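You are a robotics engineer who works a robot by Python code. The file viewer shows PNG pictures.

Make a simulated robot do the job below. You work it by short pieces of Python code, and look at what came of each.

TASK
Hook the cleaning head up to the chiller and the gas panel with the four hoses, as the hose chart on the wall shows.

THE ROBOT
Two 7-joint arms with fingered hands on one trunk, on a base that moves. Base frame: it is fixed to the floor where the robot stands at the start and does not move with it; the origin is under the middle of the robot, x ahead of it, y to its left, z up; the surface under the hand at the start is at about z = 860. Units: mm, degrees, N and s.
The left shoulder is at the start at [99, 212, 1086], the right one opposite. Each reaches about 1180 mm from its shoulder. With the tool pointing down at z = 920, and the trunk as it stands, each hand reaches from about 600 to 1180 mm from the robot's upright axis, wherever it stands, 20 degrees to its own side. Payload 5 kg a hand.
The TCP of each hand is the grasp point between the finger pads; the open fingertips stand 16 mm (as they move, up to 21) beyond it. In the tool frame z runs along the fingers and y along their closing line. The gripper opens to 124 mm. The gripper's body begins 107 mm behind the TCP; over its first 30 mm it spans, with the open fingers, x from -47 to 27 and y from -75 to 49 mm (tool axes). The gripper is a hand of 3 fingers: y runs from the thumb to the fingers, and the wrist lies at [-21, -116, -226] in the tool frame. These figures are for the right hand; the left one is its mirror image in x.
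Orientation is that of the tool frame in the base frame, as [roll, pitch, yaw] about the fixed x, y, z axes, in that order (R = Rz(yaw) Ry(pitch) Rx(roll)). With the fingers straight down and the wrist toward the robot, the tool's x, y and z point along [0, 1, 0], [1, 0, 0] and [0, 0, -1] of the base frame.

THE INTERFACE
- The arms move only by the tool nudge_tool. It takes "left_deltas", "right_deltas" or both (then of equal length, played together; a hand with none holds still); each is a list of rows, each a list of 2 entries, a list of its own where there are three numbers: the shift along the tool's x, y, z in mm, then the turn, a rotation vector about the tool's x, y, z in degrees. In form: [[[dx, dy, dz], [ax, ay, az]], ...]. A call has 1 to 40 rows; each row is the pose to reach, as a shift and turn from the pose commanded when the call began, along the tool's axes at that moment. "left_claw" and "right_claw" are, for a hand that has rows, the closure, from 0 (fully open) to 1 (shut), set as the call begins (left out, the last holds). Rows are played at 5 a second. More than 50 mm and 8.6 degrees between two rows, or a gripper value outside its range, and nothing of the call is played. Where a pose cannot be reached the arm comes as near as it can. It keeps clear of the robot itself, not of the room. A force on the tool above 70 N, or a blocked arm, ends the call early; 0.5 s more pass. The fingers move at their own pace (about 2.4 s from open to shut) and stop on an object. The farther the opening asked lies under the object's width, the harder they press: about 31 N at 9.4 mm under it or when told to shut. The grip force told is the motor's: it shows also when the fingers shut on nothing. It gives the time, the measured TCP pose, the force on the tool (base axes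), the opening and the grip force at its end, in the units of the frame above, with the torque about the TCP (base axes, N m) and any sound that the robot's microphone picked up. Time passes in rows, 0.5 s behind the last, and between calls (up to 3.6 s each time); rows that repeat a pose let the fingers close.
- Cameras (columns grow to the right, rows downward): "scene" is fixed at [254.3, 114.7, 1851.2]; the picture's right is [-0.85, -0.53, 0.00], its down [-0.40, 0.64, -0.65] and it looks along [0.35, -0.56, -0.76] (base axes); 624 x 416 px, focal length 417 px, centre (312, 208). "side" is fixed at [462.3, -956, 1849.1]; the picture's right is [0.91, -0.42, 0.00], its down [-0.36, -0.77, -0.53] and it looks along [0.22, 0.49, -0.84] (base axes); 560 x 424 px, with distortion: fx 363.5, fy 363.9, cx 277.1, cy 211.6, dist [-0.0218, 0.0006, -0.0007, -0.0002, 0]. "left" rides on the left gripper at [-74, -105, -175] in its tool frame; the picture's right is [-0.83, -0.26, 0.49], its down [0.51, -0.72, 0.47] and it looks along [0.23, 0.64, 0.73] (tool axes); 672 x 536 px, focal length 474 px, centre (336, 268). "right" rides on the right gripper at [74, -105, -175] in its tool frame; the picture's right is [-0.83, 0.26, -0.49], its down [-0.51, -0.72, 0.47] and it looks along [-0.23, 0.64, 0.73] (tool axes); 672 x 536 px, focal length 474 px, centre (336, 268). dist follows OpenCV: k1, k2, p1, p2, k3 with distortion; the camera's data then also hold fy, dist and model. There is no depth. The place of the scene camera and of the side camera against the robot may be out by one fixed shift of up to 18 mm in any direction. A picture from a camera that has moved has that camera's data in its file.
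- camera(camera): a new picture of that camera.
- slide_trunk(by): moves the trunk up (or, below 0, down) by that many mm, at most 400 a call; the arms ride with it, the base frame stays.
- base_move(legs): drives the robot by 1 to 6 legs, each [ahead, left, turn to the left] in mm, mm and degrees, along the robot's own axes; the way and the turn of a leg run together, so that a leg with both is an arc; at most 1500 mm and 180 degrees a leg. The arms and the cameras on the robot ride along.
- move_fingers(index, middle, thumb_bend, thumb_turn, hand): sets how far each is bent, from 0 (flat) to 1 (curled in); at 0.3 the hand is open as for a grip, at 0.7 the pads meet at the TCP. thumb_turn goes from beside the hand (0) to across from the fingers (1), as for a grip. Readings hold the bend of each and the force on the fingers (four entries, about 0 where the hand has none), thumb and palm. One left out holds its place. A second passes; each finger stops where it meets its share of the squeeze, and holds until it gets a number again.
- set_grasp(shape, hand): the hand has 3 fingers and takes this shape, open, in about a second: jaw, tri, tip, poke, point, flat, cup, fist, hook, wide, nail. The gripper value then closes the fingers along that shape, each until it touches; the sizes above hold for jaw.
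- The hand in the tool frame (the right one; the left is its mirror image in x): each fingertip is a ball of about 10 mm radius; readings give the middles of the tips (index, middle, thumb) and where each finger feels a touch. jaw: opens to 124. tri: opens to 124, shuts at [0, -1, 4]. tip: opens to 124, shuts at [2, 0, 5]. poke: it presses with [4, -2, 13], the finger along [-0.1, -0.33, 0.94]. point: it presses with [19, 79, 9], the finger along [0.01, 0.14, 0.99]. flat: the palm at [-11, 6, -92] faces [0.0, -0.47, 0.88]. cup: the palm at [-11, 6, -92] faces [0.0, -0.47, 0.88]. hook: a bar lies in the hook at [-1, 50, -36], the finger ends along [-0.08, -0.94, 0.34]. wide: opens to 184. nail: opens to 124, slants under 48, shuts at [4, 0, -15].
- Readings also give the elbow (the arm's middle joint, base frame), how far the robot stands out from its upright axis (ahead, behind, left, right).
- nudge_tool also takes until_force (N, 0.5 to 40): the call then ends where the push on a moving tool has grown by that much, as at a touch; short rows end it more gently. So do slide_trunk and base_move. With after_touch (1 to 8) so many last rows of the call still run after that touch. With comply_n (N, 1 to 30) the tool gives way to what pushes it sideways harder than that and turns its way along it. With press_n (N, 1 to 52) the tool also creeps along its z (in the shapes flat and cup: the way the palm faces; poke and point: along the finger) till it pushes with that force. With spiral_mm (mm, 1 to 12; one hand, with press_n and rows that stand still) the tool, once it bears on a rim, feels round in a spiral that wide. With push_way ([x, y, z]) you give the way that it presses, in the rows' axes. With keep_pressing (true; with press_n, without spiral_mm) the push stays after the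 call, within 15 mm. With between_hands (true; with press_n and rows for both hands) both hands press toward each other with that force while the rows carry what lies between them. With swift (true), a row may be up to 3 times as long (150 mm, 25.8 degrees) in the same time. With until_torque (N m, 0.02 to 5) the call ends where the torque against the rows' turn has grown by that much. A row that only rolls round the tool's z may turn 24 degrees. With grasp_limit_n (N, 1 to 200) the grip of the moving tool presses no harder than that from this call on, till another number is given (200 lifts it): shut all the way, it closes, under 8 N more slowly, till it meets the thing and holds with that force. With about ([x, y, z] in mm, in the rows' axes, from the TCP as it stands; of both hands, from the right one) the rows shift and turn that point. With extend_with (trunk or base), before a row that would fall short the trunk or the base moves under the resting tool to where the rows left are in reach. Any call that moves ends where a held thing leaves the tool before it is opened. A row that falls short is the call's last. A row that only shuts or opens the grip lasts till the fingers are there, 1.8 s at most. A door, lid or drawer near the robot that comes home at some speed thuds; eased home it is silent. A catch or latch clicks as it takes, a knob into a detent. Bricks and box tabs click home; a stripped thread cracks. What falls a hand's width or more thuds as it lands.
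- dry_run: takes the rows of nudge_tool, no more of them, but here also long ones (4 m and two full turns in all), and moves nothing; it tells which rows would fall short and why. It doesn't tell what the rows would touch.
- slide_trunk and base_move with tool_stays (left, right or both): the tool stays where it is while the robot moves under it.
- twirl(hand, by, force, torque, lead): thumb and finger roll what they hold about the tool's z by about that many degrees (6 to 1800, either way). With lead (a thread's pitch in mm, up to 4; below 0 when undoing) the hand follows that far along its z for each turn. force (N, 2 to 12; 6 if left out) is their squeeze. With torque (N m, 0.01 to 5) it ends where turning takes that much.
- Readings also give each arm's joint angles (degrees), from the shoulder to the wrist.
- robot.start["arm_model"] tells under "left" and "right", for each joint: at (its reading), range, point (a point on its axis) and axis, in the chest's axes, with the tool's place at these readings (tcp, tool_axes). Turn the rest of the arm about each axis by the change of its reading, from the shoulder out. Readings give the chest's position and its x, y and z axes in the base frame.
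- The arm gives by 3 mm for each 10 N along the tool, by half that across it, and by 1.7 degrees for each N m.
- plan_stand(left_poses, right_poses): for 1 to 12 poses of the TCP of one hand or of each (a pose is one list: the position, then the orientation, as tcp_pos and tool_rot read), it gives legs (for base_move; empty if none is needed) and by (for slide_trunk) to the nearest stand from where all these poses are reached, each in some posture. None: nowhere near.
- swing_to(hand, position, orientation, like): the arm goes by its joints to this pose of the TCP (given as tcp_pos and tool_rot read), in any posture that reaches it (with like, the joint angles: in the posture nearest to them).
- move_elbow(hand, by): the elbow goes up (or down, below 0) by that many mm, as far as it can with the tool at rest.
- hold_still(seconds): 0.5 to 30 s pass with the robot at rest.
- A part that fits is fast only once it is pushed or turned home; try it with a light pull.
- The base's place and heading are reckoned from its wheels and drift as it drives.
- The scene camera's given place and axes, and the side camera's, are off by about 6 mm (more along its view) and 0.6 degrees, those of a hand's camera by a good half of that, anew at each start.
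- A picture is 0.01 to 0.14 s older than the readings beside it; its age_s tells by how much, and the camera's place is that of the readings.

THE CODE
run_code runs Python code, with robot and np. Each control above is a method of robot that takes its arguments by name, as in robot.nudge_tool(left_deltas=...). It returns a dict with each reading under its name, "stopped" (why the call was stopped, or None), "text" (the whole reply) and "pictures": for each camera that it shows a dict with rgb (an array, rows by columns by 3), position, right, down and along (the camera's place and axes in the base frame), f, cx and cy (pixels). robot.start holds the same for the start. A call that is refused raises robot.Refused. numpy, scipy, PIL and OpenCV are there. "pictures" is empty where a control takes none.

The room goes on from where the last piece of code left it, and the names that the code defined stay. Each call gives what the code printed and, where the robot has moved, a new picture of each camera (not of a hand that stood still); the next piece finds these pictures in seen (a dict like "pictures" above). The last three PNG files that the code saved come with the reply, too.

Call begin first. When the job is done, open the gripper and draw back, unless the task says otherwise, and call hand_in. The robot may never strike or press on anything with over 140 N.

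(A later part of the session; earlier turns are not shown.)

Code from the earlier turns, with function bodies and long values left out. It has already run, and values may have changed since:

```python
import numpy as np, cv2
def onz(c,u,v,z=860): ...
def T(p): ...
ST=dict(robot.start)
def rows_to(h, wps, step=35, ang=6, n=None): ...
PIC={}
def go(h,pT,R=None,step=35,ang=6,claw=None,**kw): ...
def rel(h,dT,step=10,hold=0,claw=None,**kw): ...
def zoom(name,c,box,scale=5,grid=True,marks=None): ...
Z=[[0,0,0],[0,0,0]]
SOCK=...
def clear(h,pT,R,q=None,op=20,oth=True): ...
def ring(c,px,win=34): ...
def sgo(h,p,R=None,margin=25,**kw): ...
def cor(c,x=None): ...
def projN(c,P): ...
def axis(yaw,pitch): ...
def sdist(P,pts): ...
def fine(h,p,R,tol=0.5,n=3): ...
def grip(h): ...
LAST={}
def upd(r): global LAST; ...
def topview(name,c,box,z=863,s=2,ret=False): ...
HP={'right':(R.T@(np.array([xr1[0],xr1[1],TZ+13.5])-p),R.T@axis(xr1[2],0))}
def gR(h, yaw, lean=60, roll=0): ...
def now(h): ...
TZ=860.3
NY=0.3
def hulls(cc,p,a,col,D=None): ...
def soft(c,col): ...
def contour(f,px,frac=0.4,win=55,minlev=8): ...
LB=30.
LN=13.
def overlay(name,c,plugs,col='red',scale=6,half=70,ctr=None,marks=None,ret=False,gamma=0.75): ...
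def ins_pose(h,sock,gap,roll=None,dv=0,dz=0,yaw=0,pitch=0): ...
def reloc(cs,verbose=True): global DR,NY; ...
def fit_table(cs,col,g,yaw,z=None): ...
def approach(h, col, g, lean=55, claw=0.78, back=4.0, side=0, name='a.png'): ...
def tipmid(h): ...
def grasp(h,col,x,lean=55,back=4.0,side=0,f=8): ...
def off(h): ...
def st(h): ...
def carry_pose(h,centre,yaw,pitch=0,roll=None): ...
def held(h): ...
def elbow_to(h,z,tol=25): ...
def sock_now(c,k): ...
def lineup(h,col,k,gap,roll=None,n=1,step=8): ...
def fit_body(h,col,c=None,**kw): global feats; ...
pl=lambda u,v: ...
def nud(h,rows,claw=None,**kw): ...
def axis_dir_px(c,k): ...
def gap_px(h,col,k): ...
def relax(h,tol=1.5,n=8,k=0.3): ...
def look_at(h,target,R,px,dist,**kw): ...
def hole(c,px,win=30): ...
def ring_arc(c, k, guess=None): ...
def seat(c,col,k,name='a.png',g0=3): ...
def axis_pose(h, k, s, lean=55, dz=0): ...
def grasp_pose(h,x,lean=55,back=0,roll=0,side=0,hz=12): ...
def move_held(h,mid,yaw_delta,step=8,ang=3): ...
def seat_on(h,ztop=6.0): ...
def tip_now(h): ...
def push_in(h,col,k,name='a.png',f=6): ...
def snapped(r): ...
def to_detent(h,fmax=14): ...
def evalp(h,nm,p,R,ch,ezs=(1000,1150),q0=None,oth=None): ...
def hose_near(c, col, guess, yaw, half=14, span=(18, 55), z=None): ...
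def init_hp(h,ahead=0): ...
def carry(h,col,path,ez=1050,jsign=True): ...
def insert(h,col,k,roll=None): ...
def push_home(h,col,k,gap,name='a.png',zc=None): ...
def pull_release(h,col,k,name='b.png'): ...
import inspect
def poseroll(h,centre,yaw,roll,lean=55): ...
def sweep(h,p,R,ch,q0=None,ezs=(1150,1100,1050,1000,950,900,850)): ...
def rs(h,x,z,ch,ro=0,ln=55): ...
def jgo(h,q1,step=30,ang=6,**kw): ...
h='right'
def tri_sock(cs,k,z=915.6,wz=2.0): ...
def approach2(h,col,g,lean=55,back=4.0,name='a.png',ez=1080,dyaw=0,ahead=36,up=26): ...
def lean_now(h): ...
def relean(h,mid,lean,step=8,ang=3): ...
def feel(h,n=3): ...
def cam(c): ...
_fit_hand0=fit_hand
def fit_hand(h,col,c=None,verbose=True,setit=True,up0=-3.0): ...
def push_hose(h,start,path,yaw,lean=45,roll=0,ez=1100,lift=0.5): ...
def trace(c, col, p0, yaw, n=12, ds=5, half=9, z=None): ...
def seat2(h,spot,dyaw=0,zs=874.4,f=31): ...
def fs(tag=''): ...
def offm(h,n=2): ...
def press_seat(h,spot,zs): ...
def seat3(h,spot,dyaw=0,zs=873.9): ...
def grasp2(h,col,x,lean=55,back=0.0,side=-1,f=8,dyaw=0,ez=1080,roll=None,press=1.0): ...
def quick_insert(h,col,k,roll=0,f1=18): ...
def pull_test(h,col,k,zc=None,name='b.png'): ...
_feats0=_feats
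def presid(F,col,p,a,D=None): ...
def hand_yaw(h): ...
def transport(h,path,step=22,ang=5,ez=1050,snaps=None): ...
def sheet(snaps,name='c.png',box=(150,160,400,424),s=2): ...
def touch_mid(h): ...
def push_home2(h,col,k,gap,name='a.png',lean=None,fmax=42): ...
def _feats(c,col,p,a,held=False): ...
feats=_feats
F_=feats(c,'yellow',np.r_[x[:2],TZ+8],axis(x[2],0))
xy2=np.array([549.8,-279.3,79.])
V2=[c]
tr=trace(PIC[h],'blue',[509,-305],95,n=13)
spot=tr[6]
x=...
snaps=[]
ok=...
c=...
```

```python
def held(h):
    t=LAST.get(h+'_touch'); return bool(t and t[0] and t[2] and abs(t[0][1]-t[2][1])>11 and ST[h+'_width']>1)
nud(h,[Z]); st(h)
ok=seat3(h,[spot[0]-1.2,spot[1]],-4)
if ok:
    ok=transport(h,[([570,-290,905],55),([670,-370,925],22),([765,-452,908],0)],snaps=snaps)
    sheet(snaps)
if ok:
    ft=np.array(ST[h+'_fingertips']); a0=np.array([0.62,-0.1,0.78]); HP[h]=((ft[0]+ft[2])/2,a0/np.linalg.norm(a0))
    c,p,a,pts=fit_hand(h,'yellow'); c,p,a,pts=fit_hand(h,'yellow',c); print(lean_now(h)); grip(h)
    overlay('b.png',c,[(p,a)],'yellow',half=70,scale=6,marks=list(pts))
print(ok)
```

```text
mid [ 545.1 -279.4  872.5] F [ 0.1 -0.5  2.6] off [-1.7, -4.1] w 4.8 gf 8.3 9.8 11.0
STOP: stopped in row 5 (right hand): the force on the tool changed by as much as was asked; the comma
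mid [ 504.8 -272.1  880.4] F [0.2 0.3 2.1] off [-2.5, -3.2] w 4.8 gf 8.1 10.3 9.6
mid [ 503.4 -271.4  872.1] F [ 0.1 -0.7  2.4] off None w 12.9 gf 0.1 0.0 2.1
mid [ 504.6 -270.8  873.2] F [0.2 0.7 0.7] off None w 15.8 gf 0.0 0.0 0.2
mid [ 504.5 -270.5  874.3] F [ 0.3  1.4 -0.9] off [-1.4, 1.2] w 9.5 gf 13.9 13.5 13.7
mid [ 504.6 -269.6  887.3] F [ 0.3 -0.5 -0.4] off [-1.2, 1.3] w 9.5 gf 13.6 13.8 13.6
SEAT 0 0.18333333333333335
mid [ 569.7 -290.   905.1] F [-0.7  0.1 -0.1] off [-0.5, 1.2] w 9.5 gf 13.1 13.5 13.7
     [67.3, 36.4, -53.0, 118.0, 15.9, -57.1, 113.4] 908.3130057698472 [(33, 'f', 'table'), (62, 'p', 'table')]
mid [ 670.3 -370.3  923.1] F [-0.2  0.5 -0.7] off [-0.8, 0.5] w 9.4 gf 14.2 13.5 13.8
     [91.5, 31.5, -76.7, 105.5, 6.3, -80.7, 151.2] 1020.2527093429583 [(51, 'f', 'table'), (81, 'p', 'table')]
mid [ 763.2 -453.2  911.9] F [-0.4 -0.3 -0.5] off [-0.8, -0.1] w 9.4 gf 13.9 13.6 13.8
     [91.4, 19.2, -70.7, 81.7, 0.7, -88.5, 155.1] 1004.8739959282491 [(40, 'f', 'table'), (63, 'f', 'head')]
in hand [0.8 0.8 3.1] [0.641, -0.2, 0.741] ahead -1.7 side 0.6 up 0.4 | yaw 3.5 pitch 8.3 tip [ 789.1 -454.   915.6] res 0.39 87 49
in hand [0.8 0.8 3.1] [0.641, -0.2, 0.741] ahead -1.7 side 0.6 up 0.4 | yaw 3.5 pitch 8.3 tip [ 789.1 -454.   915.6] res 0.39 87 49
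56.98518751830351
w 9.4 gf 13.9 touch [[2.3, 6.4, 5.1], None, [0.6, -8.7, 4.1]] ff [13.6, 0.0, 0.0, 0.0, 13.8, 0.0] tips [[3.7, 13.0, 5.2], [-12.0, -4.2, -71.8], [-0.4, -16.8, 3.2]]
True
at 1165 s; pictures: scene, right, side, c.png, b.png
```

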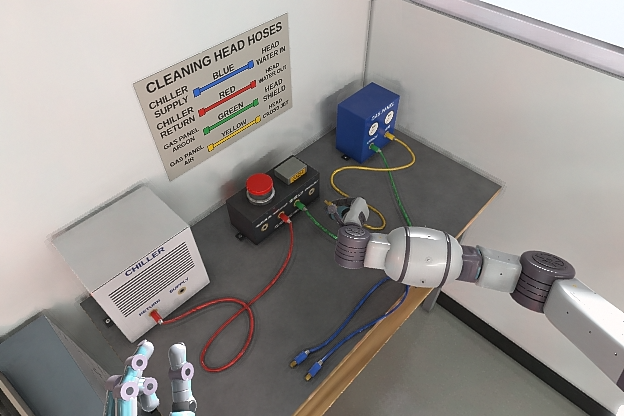

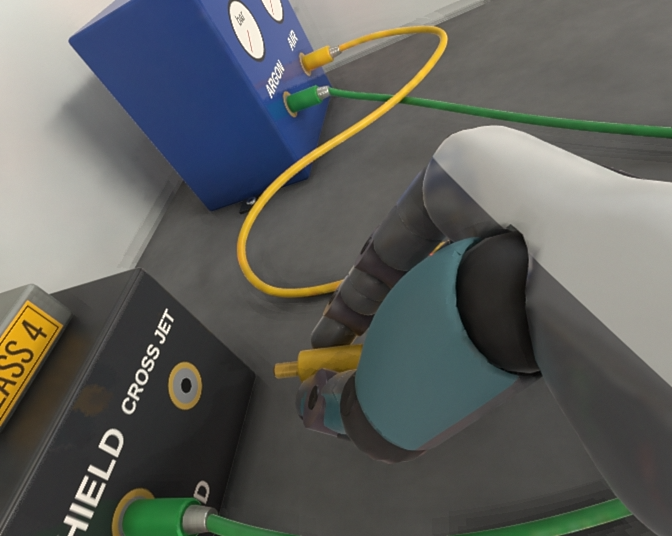

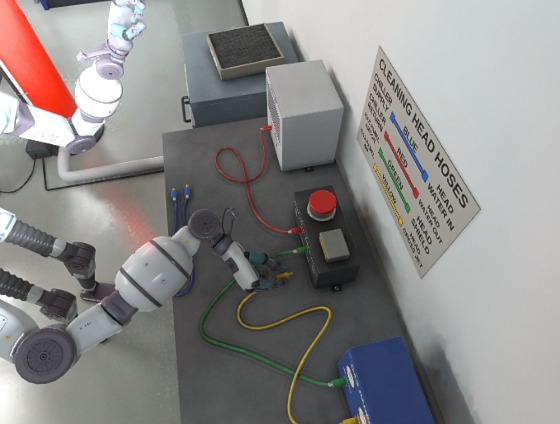

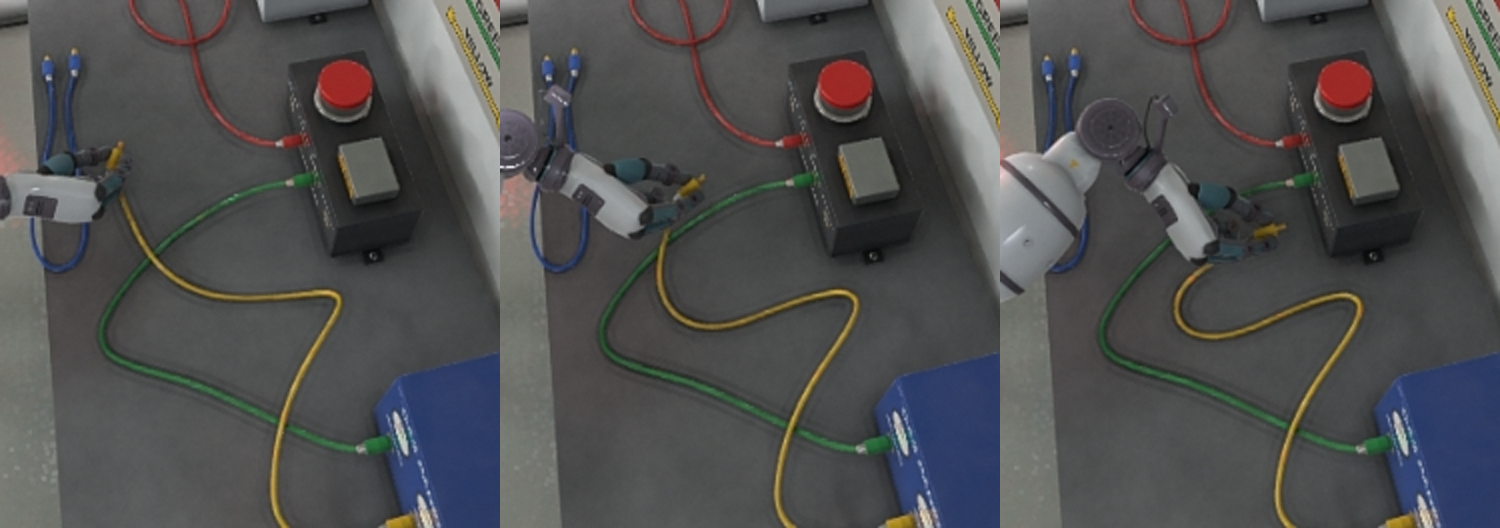

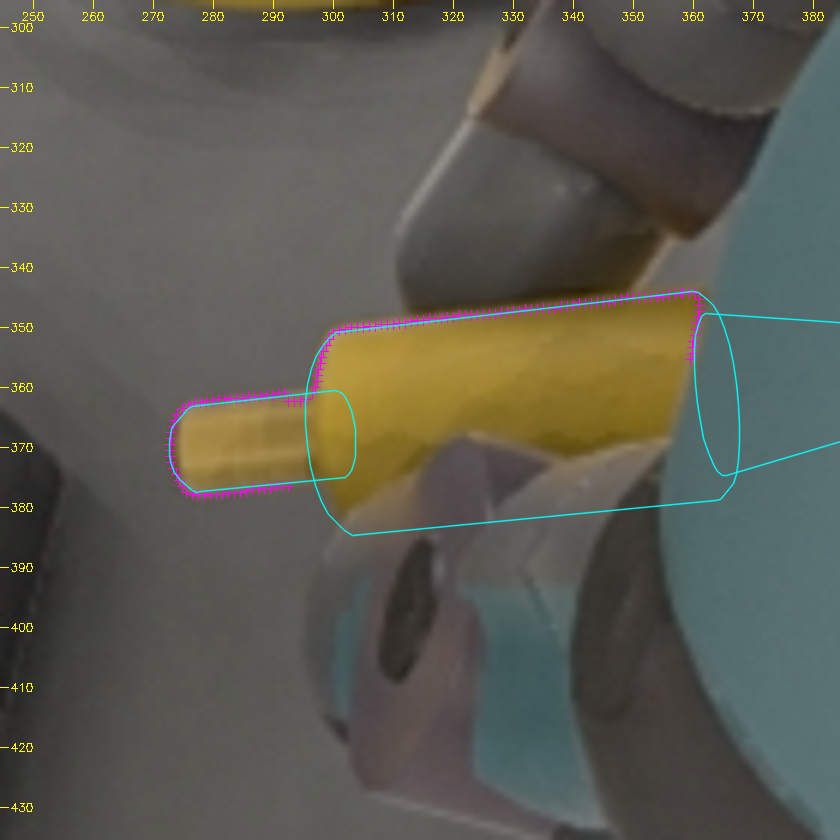

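```python
src=inspect.getsource(_fit_hand0).replace('def fit_hand(','def _fit_hand0(').replace('x[3:]*0.02]','x[3:]*0.02,(at[1]+0.125)/0.02]')
exec(src)
def sock_z(c,k,z=917.0):
    cc=cor(c); f=ring(c,projN(cc,[SOCK[k]])[0],40)
    if f is None: print('ring not found'); return None
    p=T(onz(cc,f[0],f[1],z)); print(k,'socket',p,'moved',p-SOCK[k])
    if np.linalg.norm(p-SOCK[k])<5: SOCK[k]=p
    return p
def quick_insert(h,col,k,roll=0,f1=18):
    c,p,a,pts=fit_hand(h,col); sock_z(c,k)
    pw,Rw=ins_pose(h,k,17,roll,pitch=-1); go(h,pw,Rw,step=9,ang=3,claw=1.0,grasp_limit_n=f1)
    for i in range(2):
        c,p,a,pts=fit_hand(h,col); sock_z(c,k)
        e=p+a*(LB/2+LN)-SOCK[k]; print('  tip-sock',e,'off',off(h),'w',ST[h+'_width'],lean_now(h))
        overlay('b.png',c,[(p,a)],col,half=70,scale=6)
        if i==0:
            pw,Rw=ins_pose(h,k,13,None,pitch=-1); go(h,pw,Rw,step=3,ang=2)
    pw,Rw=ins_pose(h,k,4,None,pitch=-1); rows=rows_to(h,[(pw,Rw)],4,2); nud(h,rows+[rows[-1]],claw=1.0,grasp_limit_n=31)
    print('  err',fine(h,pw,Rw,tol=1.0,n=1)); m0=tipmid(h)
    r=rel(h,axis(NY,0)*15,step=1.5,until_force=5); st(h); print('advanced',tipmid(h)-m0)
    c=cam(h); zoom('a.png',c,(245,315,375,425),7)
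k='cross'; quick_insert(h,'yellow',k); print(now(h))
```

```text
in hand [0.9 0.7 2.9] [0.636, -0.193, 0.747] ahead -1.8 side 0.5 up 0.7 | yaw 3.1 pitch 7.8 tip [ 789.  -454.   915.6] res 0.36 87 49
cross socket [ 843.6 -451.9  917. ] moved [ 1.4 -0.2  0.8]
in hand [2.1 1.1 1.6] [0.644, -0.192, 0.741] ahead -2.1 side 1.4 up 2.5 | yaw 0.7 pitch -0.3 tip [ 827.6 -450.7  917.3] res 0.34 87 49
cross socket [ 844.6 -453.2  917. ] moved [ 1.1 -1.3  0. ]
  tip-sock [-17.    2.5   0.3] off [0.5, -0.9] w 7.4 48.700306660810305
in hand [-0.9  0.3  1.7] [0.653, -0.209, 0.728] ahead -3.9 side -0.3 up 0.2 | yaw 1.1 pitch -0.0 tip [ 831.4 -452.1  915.1] res 0.29 85 49
cross socket [ 843.6 -450.6  917. ] moved [-1.   2.6  0. ]
  tip-sock [-12.3  -1.5  -1.9] off [0.3, -0.6] w 7.4 48.100078299650875
  err [-0.9 -0.2  0.1]
STOP: stopped in row 7 (right hand): the force on the tool changed by as much as was asked; the comma
mid [ 819.  -448.6  917.2] F [-1.4 -0.5 -0.7] off [-0.6, 1.2] w 6.2 gf 30.5 29.5 29.6
advanced [ 3.8  0.4 -0.3]
[(6, 'f', 'head'), (18, 'f', 'head2'), (45, 'f', 'table')]
at 1171 s; pictures: scene, right, side, b.png, a.png
```

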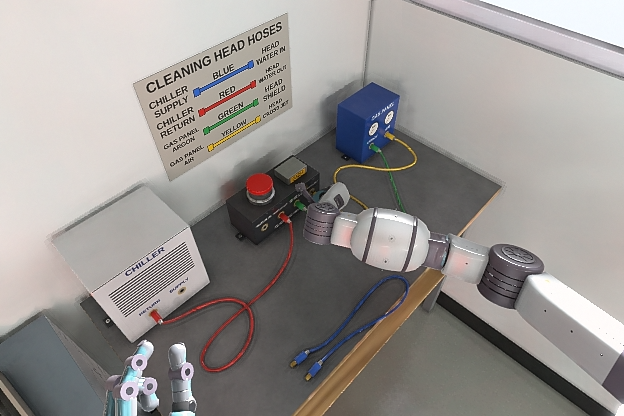

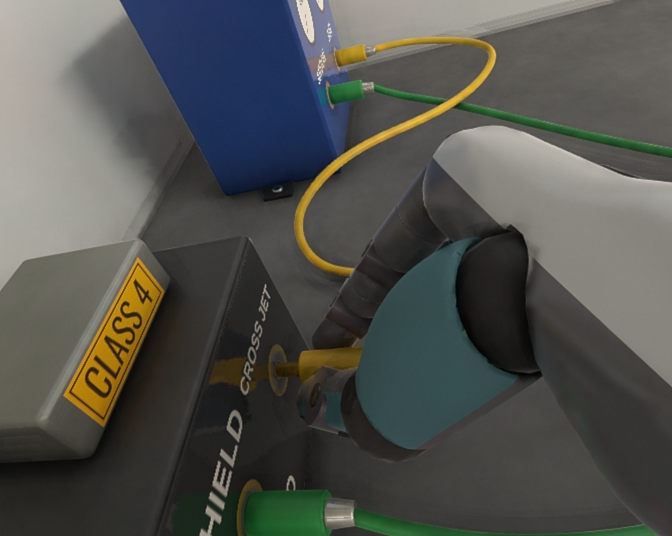

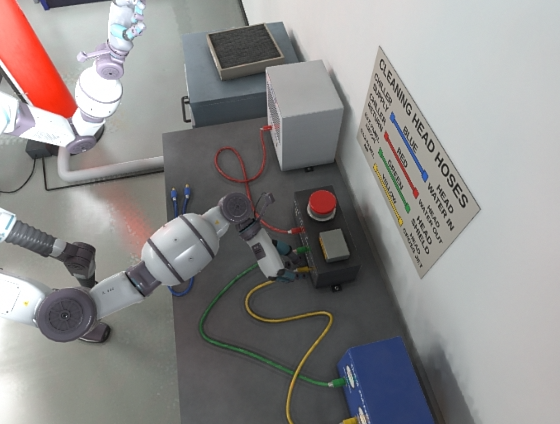

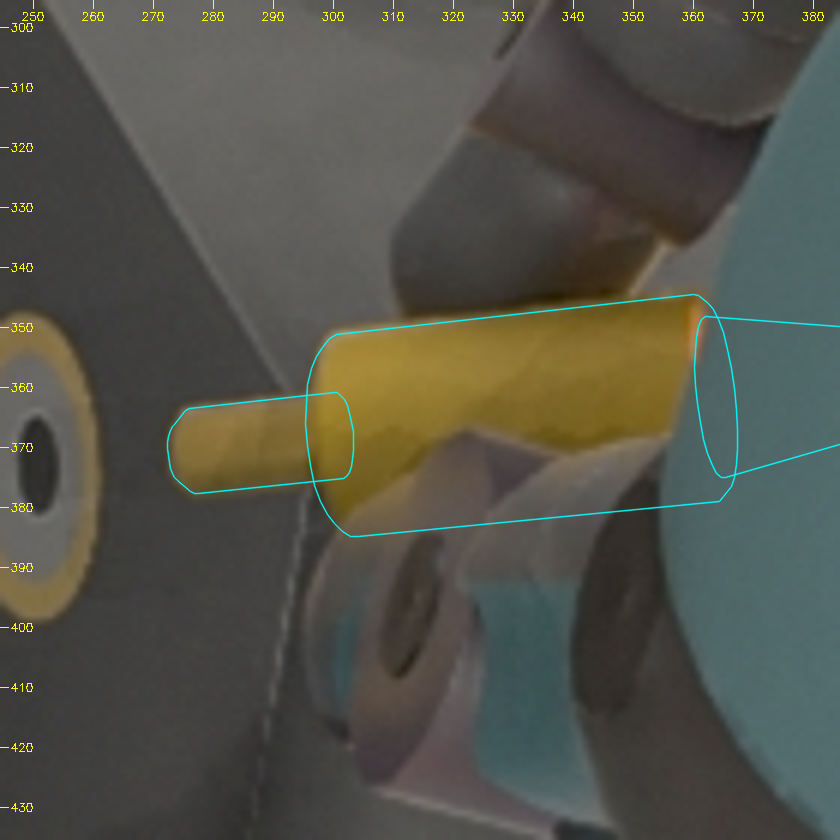

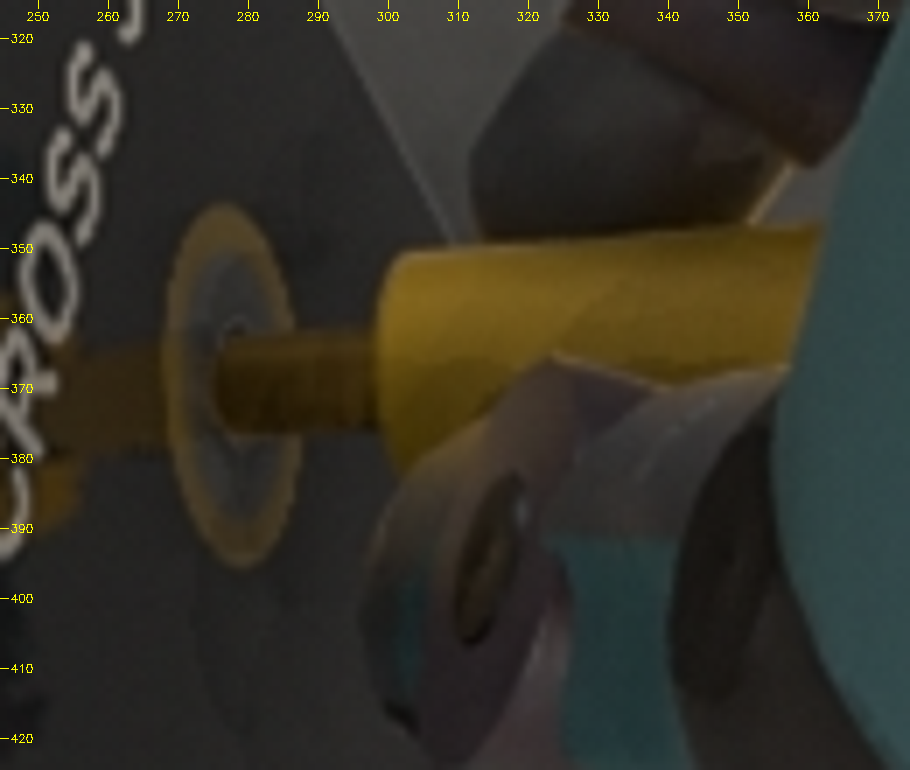

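```python
def retry(h,d,back=3.0):
    ax=axis(NY,0); m=tipmid(h); tgt=m-ax*back+np.array(d,float)
    for i in range(2):
        e=tgt-tipmid(h)
        if np.linalg.norm(e)>0.8: rel(h,e,step=2,hold=1)
    r=rel(h,ax*13,step=1.5,until_force=5); st(h); print('moved',tipmid(h)-m)
    c=cam(h); zoom('a.png',c,(245,315,375,425),7); return (tipmid(h)-m)@ax
adv=retry(h,[0,-0.9,-1.2])
```

```text
STOP: stopped in row 6 (right hand): the force on the tool changed by as much as was asked; the comma
mid [ 820.2 -449.2  915.9] F [-1.6  0.1 -0.1] off [-1.4, 1.5] w 5.9 gf 31.0 29.5 29.5
moved [ 1.1 -0.6 -1.3]
at 1174 s; pictures: scene, side, a.png
```

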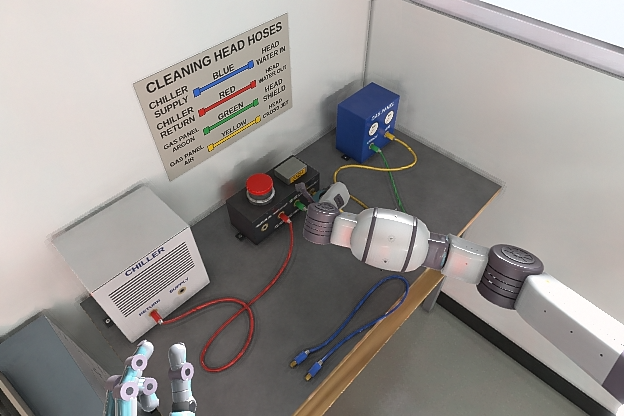

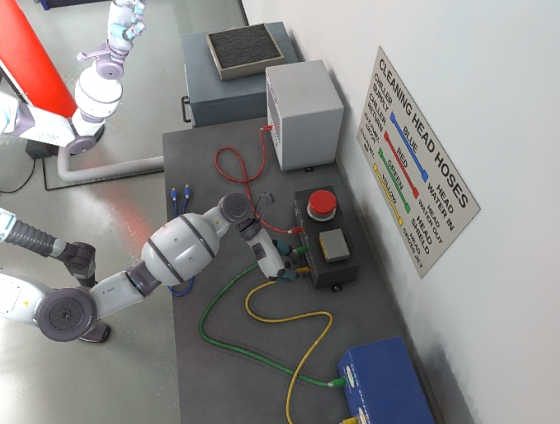

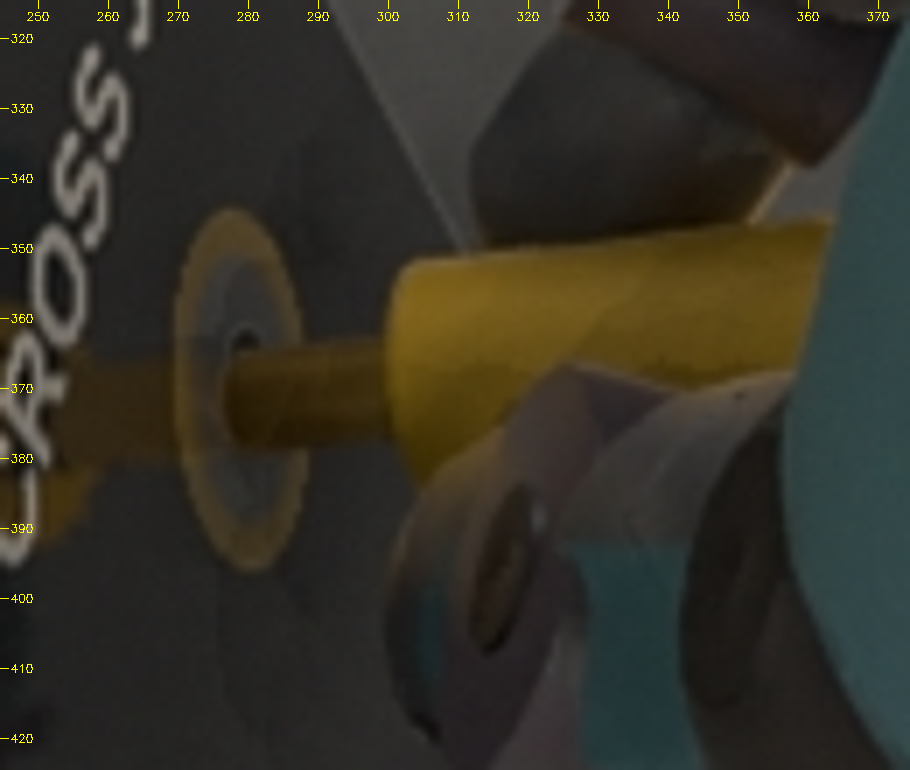

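```python
adv=retry(h,[0,-1.4,0.2])
```

```text
STOP: stopped in row 8 (right hand): the force on the tool changed by as much as was asked; the comma
mid [ 824.9 -451.1  915.3] F [-1.2  0.1 -0.5] off [-0.6, 0.8] w 5.8 gf 31.0 29.7 29.7
moved [ 4.8 -1.9 -0.6]
at 1177 s; pictures: scene, right, side, a.png
```

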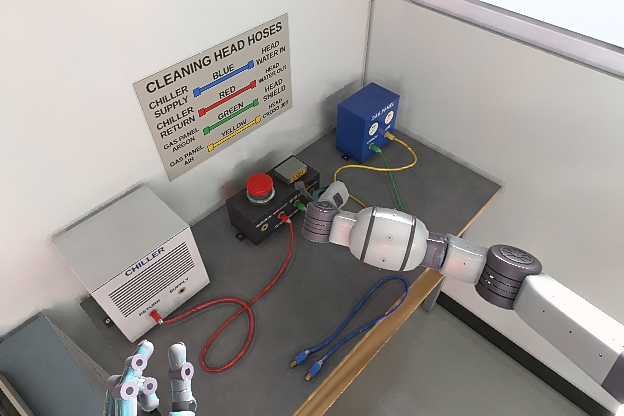

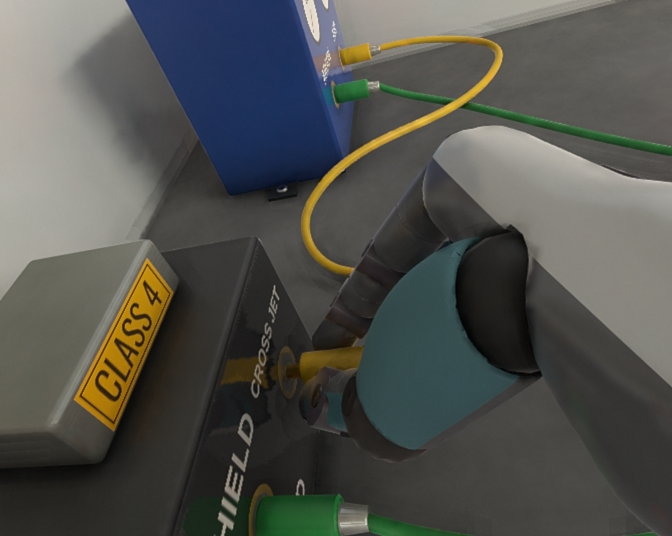

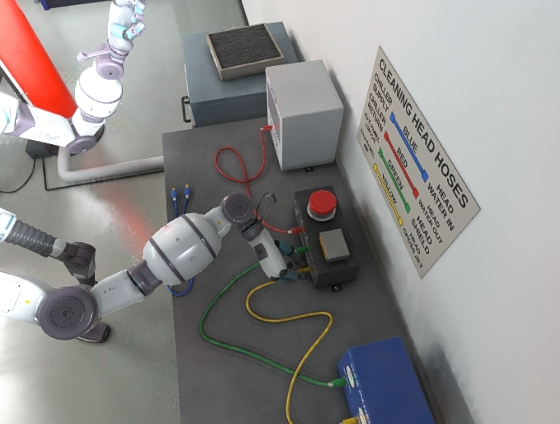

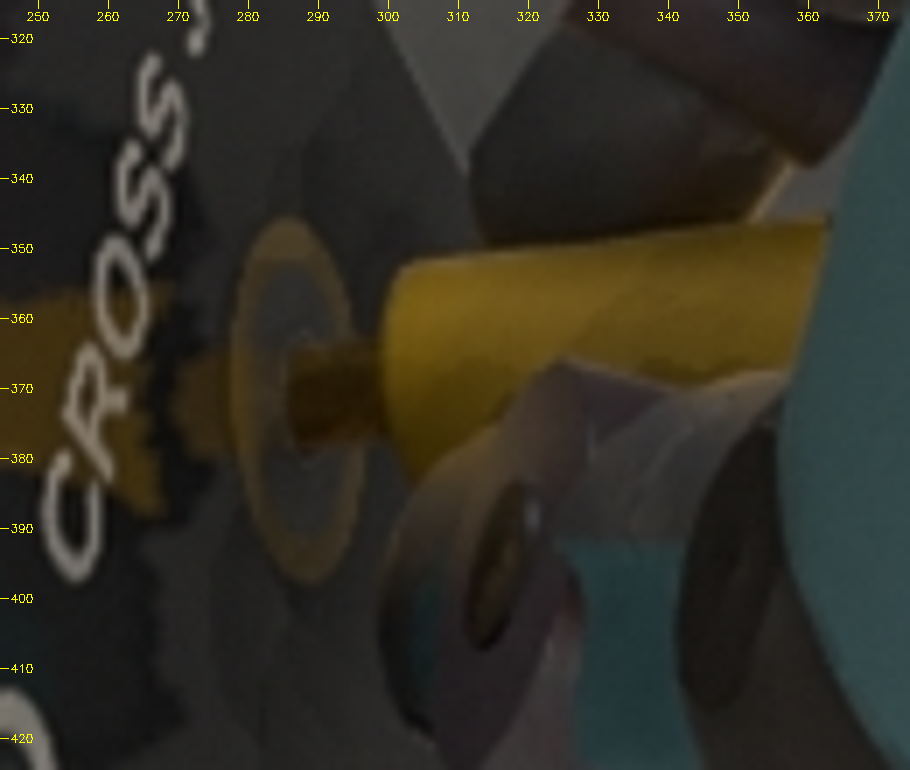

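```python
m0=tipmid(h); sn=to_detent(h,11); print(sn,tipmid(h)-m0,now(h),LAST.get(h+'_touch'),hand_yaw(h))
c=cam(h); zoom('a.png',c,(250,320,380,430),7)
```

```text
mid [ 829.6 -452.1  915.9] F [-11.5  -0.4  -1.8] off [-1.8, -0.9] w 6.0 gf 31.2 30.0 30.4
False [ 4.6 -1.   0.6] [(-4, 'f', 'head'), (8, 'f', 'head2'), (41, 'p', 'head')] [[1.4, 6.7, 5.8], None, [-1.8, -9.2, 4.5]] -4.140501592931088
at 1180 s; pictures: scene, right, side, a.png
```

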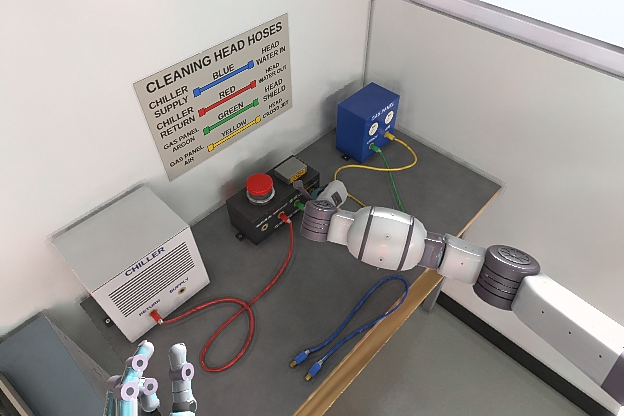

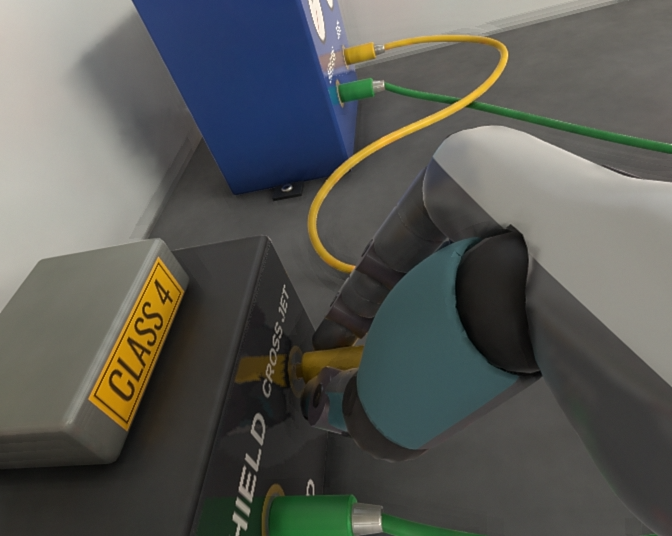

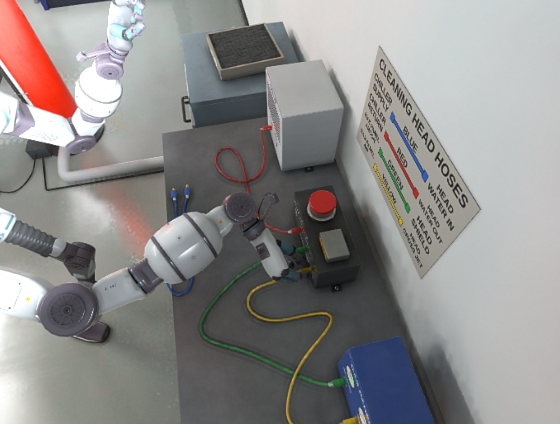

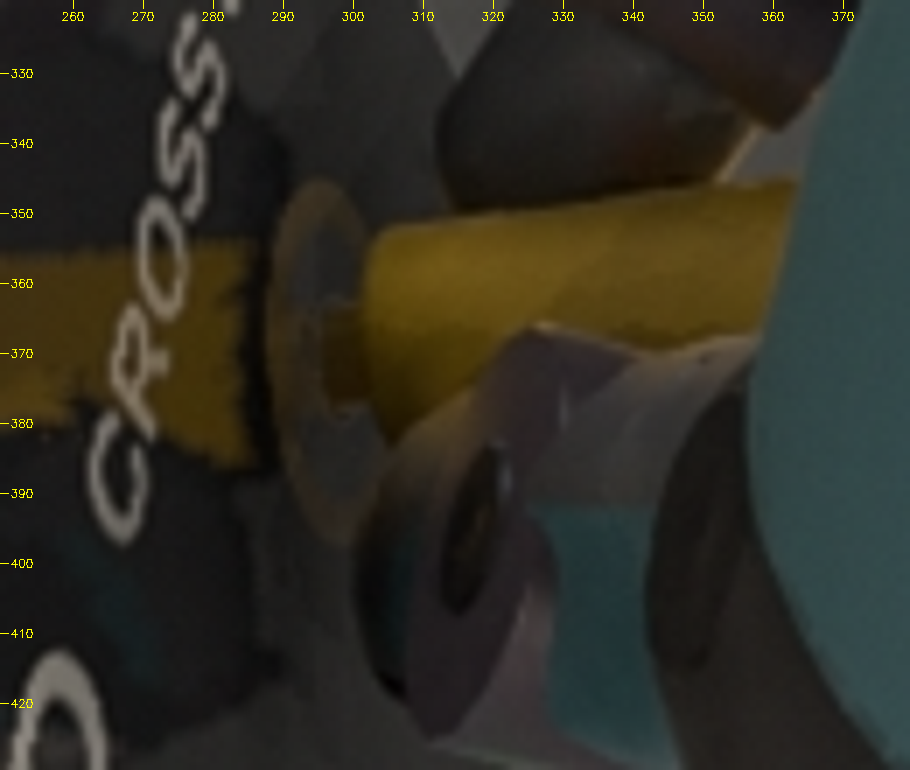

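```python
exec(inspect.getsource(push_home2).replace('dz=-0.3','dz=-2.2'))
SOCK['cross'][0]=843.3
sn=push_home2(h,'yellow','cross',4.5)
```

```text
relaxed [ 1.   0.9 -0.5]
axis point [ 828.7 -451.   913.7]
err [ 0.5 -0.   0.1]
mid [ 802.1 -450.9  910.9] F [-2.3 -1.6 -0.2] off [1.8, 2.3] w 3.5 gf 30.5 25.4 24.8
relaxed [1.9 0.3 0.3]
mid [ 802.8 -450.7  911.1] F [-5.1 -1.4  0.8] off [1.3, 1.6] w 3.5 gf 30.9 27.1 25.8
mid [ 803.5 -453.5  912.6] F [-9.9 -1.8  0.4] off [1.2, 2.2] w 3.5 gf 30.3 28.5 26.1
mid [ 804.6 -454.9  912.5] F [-13.6  -0.9  -0.3] off [1.8, 0.3] w 3.5 gf 31.2 29.9 26.4
mid [ 805.2 -454.7  912.4] F [-17.4  -2.2   0.2] off [1.1, 1.0] w 3.5 gf 30.9 32.0 26.7
mid [ 805.7 -454.8  912.3] F [-20.8  -2.2  -0.3] off [1.9, 0.3] w 3.5 gf 31.4 33.8 26.9
  >> heard: snap
mid [ 808.3 -454.3  912.3] F [-21.1  -1.1  -0.2] off [1.7, -0.8] w 3.5 gf 30.8 33.4 26.9
relaxed [ 1.2 -1.4  0.3]
snapped True
at 1197 s; pictures: scene, right, side, a.png
```

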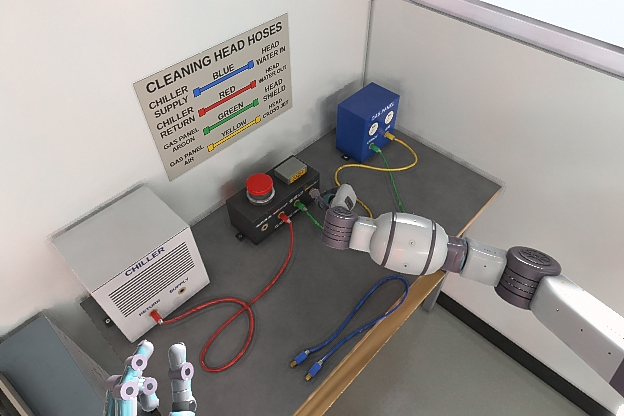

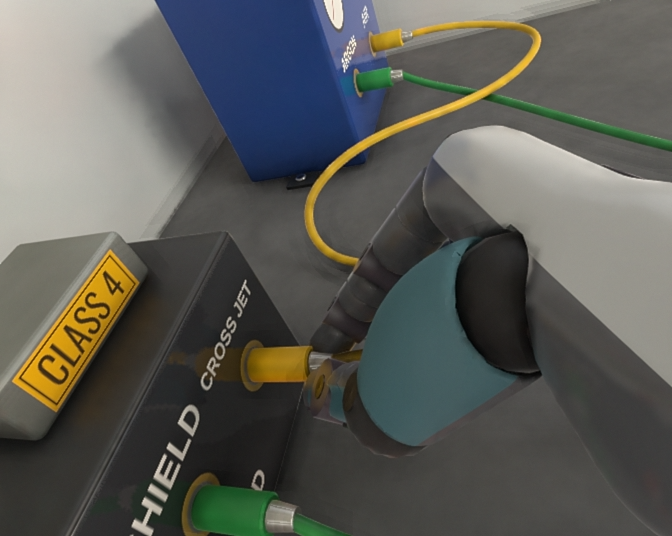

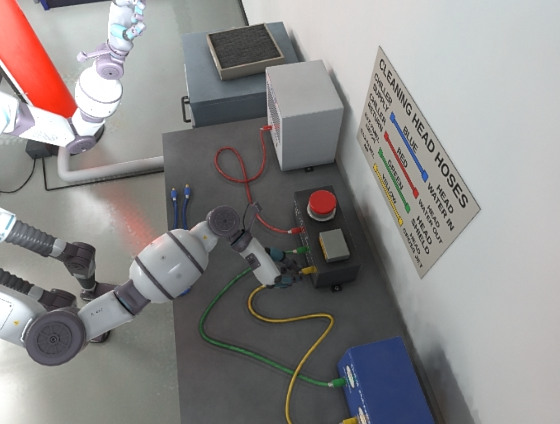

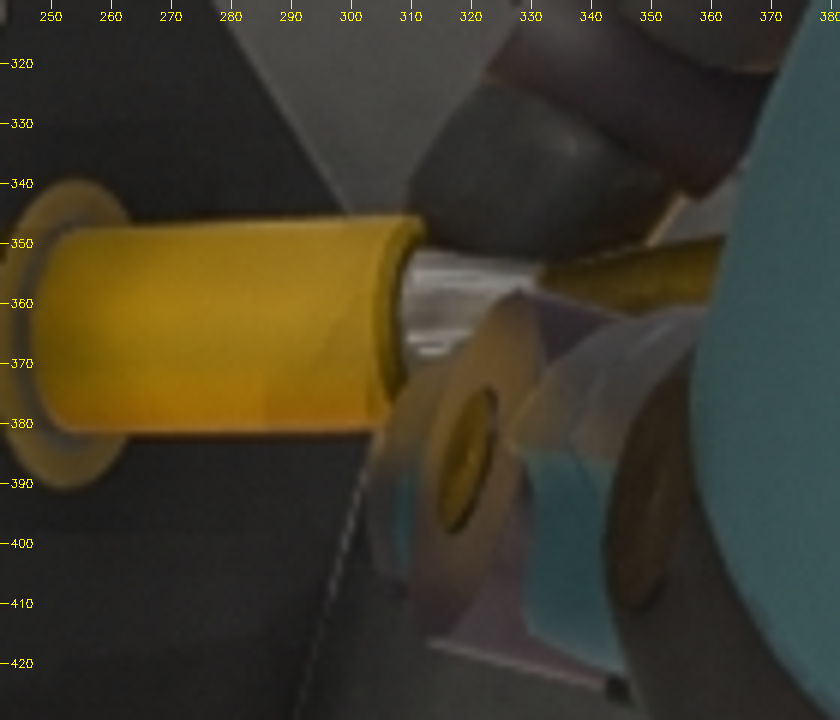

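```python
pull_release(h,'yellow','cross')
sgo(h,[720,-420,990],gR(h,10,50)); elbow_to(h,1080,40)
sgo(h,[520,-210,990],gR(h,80,50)); elbow_to(h,1040,40); upd(robot.hold_still(seconds=.5))
c=cam(h); topview('a.png',c,(420,760,-250,130),s=2.4); c1=cam('side'); topview('c.png',c1,(400,900,-850,210),s=1.5); print(ST[h+'_joint angles'],now(h))
```

```text
mid [ 807.4 -454.1  910.7] F [ 7.  -1.4  1.9] off [1.1, 1.5] w 2.7 gf 30.9 27.5 25.2
moved [ 0.6 -0.7 -0.6]
relaxed [-1.1 -0.7 -1.4]
[90.9, 41.9, -68.5, 119.2, 52.2, -45.1, 86.1] [(115, 'f', 'table'), (157, 'p', 'table'), (180, 'elbow', 'rwall')]
at 1211 s; pictures: scene, right, side, b.png, a.png, c.png
```

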